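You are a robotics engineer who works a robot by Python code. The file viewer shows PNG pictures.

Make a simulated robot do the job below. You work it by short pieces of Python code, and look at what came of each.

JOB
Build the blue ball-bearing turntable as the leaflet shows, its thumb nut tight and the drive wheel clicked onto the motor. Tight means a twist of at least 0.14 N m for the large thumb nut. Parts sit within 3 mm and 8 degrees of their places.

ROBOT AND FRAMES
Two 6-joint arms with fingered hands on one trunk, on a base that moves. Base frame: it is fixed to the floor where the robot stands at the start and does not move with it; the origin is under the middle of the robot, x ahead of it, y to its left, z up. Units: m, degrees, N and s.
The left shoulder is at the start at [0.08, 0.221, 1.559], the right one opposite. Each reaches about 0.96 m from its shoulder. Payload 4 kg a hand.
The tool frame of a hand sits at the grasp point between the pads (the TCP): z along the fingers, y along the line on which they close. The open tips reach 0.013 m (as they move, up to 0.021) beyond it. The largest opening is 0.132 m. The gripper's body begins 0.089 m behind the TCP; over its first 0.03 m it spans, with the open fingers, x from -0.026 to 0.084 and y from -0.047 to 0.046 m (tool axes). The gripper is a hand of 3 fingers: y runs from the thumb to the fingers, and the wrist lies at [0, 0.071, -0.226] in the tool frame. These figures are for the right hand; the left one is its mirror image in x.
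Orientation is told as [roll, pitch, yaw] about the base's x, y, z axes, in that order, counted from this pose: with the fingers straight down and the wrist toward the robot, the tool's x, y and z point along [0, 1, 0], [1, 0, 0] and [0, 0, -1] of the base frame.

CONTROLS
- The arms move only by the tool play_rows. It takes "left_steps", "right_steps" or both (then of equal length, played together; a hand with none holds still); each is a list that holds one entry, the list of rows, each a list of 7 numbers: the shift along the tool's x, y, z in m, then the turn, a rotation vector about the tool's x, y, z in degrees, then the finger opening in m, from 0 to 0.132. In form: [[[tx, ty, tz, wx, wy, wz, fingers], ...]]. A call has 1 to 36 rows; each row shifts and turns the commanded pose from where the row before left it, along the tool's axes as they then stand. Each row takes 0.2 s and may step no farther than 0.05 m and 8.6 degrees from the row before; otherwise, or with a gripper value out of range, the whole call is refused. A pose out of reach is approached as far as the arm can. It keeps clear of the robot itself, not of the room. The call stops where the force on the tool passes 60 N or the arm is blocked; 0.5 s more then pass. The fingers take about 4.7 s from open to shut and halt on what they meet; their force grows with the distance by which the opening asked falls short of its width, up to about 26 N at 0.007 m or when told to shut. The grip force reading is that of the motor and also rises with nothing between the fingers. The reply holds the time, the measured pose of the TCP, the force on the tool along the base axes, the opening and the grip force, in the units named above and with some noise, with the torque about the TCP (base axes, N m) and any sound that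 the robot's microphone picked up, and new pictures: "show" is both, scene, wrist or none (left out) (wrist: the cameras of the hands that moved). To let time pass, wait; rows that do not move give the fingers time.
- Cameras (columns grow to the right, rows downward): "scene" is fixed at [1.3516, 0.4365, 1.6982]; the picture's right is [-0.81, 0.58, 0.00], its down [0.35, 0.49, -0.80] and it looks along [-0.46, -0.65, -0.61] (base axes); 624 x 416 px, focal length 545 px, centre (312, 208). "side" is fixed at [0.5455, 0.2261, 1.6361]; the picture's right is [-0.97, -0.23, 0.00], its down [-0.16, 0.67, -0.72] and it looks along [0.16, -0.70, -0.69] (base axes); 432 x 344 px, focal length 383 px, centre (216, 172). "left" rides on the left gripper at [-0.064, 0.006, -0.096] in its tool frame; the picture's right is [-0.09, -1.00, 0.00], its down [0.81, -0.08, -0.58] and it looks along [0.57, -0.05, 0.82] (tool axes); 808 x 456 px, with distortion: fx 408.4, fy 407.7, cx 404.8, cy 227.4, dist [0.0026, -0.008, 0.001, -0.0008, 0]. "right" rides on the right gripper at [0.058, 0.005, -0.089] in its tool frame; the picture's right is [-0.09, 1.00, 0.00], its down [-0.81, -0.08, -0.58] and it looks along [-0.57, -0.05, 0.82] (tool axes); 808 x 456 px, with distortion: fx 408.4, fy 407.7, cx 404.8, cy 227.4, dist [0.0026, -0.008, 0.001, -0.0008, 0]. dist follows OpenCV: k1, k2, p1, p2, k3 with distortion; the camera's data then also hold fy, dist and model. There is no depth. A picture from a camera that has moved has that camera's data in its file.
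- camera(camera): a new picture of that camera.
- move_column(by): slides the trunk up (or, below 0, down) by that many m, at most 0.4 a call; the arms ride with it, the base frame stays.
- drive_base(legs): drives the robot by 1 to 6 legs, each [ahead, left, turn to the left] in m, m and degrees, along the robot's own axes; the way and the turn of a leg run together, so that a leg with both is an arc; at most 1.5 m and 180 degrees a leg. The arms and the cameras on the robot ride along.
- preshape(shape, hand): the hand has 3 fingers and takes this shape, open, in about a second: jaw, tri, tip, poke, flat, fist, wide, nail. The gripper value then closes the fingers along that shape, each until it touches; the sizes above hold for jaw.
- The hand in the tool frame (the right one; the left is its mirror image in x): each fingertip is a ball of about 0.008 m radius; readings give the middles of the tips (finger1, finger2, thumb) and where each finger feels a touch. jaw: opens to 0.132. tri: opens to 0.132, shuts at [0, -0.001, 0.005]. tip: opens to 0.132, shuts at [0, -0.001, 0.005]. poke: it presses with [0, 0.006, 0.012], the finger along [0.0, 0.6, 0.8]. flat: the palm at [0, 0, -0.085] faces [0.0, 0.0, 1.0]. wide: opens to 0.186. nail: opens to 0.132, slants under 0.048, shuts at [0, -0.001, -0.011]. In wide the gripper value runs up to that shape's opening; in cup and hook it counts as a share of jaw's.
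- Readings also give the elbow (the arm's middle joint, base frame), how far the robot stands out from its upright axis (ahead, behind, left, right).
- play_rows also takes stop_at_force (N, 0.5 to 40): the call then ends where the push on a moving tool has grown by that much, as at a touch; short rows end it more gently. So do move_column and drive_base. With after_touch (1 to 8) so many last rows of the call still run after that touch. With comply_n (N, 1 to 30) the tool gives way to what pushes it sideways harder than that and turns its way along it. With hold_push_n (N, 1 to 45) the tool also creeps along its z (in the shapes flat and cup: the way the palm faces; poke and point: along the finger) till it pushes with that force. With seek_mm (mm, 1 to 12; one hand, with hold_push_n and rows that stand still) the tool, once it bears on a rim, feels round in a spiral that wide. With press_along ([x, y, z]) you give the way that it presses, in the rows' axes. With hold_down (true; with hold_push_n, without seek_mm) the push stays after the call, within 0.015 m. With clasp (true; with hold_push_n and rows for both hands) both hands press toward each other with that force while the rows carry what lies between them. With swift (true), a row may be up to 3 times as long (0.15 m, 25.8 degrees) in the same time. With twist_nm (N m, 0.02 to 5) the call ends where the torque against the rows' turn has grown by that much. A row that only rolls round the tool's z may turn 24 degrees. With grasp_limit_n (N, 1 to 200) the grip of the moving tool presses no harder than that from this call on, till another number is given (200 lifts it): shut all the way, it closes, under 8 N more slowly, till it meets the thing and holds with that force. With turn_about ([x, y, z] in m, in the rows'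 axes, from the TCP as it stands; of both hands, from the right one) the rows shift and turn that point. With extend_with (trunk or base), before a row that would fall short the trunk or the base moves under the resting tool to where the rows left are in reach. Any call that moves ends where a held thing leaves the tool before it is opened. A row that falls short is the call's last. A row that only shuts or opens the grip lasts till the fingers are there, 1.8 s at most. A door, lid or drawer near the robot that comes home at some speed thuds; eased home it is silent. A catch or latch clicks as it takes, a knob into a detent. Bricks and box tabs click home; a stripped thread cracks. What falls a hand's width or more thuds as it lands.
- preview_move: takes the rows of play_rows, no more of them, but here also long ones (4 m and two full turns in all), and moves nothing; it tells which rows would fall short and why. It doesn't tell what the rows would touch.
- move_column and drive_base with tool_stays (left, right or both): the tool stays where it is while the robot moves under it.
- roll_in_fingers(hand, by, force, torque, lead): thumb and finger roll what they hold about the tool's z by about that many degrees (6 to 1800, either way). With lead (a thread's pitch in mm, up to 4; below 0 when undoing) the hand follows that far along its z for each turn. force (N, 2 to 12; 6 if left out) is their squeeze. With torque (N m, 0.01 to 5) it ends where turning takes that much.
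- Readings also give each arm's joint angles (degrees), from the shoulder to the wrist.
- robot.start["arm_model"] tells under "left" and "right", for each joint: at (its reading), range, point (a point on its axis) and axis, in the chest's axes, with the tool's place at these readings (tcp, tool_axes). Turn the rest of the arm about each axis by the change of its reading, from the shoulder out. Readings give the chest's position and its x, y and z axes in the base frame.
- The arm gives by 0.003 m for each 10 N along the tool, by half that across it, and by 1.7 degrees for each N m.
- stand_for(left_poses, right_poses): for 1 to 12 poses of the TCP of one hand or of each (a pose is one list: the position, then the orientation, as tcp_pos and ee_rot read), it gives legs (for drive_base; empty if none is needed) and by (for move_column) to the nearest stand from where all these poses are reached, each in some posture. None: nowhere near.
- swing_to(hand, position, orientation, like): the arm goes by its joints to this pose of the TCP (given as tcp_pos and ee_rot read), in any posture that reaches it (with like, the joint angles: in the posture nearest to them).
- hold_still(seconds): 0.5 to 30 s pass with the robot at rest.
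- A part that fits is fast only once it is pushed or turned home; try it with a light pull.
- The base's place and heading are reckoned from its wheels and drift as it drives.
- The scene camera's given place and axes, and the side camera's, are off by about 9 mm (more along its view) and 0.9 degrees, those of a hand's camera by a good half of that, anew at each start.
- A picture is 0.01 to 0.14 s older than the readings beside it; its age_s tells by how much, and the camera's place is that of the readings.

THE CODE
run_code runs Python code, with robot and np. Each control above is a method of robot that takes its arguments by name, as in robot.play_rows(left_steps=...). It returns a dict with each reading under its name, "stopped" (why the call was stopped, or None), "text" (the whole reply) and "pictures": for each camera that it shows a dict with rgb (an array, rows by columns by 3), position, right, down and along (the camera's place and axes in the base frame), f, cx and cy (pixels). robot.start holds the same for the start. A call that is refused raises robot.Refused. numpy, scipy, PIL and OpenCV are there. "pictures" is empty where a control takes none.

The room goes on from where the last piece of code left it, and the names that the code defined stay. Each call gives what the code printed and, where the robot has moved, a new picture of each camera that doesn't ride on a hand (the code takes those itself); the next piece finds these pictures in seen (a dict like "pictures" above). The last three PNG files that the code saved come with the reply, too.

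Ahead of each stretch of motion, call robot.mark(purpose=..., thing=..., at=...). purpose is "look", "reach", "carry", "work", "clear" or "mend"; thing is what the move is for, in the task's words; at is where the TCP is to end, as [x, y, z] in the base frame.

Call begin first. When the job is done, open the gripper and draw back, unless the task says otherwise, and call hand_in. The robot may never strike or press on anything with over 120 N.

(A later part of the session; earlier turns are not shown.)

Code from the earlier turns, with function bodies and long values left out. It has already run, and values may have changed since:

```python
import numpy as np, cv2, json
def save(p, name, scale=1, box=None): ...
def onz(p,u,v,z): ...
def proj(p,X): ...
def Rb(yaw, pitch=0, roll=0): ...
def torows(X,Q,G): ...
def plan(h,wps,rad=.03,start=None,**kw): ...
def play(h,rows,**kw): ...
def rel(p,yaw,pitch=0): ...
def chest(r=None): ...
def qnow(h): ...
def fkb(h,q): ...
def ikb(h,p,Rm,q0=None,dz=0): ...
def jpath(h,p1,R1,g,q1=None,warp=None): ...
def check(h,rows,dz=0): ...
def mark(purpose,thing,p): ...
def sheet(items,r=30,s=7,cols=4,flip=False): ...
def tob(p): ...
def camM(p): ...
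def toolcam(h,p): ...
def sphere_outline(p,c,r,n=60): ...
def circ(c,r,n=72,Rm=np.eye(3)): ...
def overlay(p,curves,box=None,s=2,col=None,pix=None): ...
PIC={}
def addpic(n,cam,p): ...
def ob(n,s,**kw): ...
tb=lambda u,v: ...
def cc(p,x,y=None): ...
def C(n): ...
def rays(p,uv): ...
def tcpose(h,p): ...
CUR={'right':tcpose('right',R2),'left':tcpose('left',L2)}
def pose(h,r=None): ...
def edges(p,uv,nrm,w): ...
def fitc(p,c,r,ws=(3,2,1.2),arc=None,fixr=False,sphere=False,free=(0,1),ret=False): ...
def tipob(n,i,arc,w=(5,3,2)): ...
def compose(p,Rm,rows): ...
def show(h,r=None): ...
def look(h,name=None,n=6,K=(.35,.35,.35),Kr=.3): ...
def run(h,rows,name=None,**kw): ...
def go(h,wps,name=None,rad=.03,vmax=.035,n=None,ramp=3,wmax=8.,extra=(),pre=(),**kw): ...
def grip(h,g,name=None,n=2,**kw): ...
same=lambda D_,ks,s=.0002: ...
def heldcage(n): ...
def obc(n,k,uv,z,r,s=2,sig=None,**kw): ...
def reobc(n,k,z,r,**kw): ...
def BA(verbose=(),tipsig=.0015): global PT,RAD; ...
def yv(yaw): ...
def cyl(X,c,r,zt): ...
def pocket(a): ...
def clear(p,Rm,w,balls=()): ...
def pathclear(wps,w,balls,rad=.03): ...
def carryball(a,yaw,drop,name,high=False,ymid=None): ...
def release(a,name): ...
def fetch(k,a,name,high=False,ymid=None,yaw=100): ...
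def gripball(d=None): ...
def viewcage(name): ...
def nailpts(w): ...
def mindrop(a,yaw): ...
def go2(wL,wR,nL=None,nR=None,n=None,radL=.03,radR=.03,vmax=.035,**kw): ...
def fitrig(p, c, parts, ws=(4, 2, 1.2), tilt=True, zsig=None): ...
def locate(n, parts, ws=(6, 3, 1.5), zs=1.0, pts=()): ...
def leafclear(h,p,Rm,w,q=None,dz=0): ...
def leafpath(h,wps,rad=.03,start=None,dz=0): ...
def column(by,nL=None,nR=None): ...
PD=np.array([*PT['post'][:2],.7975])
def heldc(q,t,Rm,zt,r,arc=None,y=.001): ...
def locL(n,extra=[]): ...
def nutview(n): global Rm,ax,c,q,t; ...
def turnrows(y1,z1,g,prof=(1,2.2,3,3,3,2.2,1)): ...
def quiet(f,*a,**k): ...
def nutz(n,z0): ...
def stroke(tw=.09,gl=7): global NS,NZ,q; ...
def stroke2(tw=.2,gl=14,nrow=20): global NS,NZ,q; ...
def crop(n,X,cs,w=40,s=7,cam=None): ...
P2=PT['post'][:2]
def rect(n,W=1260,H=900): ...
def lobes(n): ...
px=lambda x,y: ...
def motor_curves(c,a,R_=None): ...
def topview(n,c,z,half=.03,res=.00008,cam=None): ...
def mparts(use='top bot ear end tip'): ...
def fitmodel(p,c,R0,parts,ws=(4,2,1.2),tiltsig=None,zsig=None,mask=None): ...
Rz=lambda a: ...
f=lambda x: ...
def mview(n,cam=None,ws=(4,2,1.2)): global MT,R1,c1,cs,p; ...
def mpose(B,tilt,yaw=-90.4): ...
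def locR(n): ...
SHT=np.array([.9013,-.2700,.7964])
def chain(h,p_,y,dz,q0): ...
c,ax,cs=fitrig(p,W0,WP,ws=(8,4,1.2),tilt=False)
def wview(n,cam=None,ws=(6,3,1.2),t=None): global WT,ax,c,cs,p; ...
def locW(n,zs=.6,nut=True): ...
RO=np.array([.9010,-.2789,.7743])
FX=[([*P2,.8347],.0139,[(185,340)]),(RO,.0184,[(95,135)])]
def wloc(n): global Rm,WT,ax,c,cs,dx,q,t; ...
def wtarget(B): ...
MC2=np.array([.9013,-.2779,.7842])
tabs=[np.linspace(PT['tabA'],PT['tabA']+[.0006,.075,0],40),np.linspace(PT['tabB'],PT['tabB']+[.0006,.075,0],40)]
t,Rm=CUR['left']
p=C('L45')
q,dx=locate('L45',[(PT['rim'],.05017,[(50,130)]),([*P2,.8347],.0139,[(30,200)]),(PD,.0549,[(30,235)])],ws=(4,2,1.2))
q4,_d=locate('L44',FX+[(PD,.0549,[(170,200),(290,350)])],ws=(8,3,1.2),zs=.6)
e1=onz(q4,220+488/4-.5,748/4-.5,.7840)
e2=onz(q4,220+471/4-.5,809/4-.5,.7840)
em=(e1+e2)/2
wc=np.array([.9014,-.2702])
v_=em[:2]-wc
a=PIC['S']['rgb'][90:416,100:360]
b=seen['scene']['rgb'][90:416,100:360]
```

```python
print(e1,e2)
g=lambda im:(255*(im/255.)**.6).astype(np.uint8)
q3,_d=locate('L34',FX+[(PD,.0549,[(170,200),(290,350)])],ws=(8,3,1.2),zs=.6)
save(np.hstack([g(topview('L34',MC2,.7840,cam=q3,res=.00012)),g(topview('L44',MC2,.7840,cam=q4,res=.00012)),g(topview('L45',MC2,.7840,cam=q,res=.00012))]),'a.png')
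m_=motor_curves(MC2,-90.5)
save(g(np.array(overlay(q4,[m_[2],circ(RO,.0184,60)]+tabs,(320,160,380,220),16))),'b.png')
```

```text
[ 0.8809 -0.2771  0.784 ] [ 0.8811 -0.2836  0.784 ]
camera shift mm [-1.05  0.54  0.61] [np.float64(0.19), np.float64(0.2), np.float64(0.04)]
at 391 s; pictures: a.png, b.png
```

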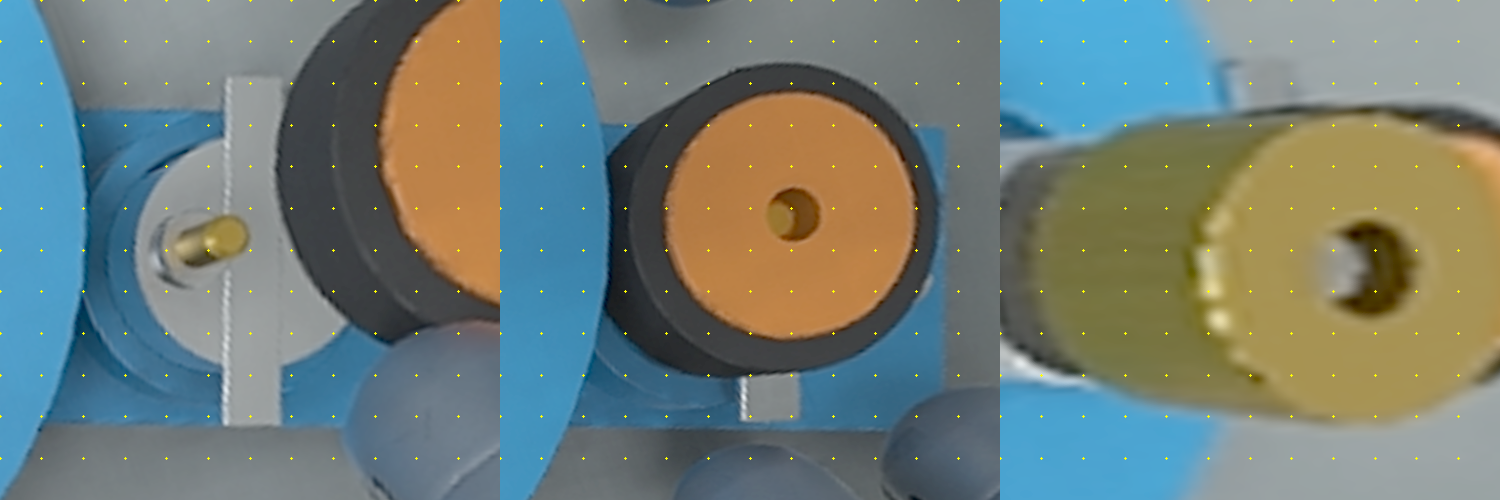

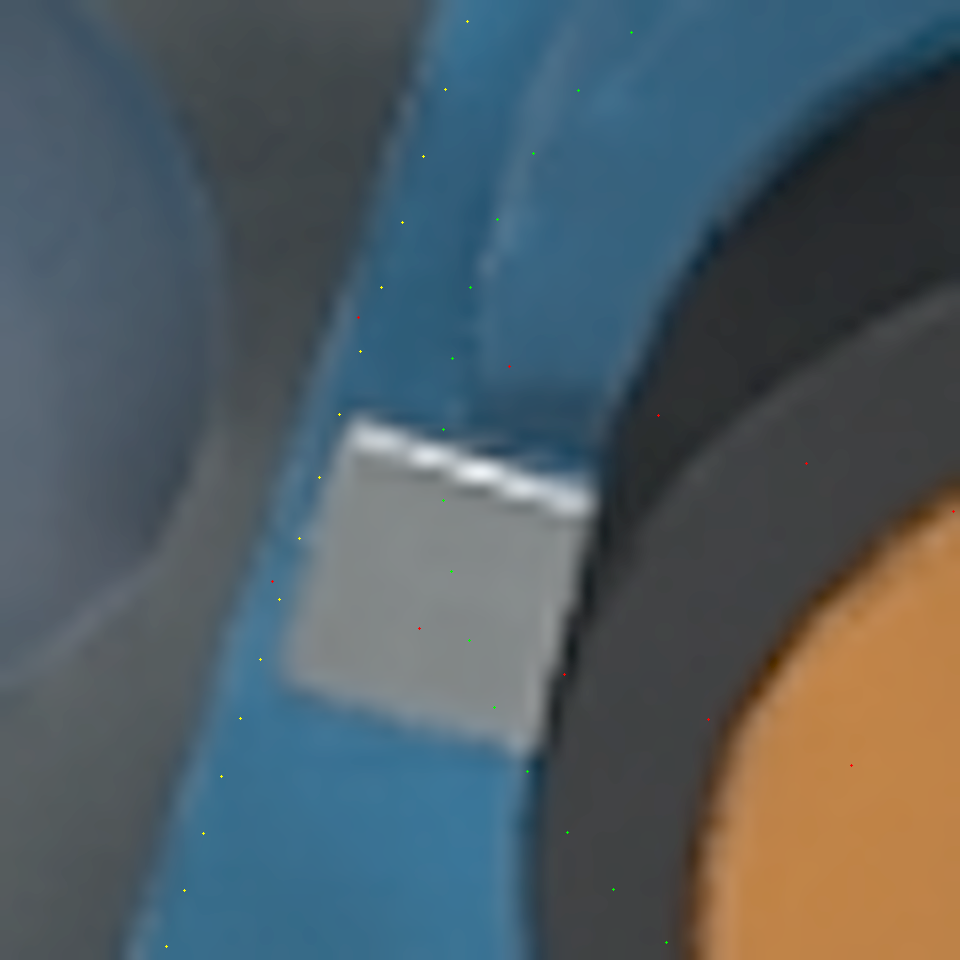

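Request:
hand_in()

```text
Handed in.
```

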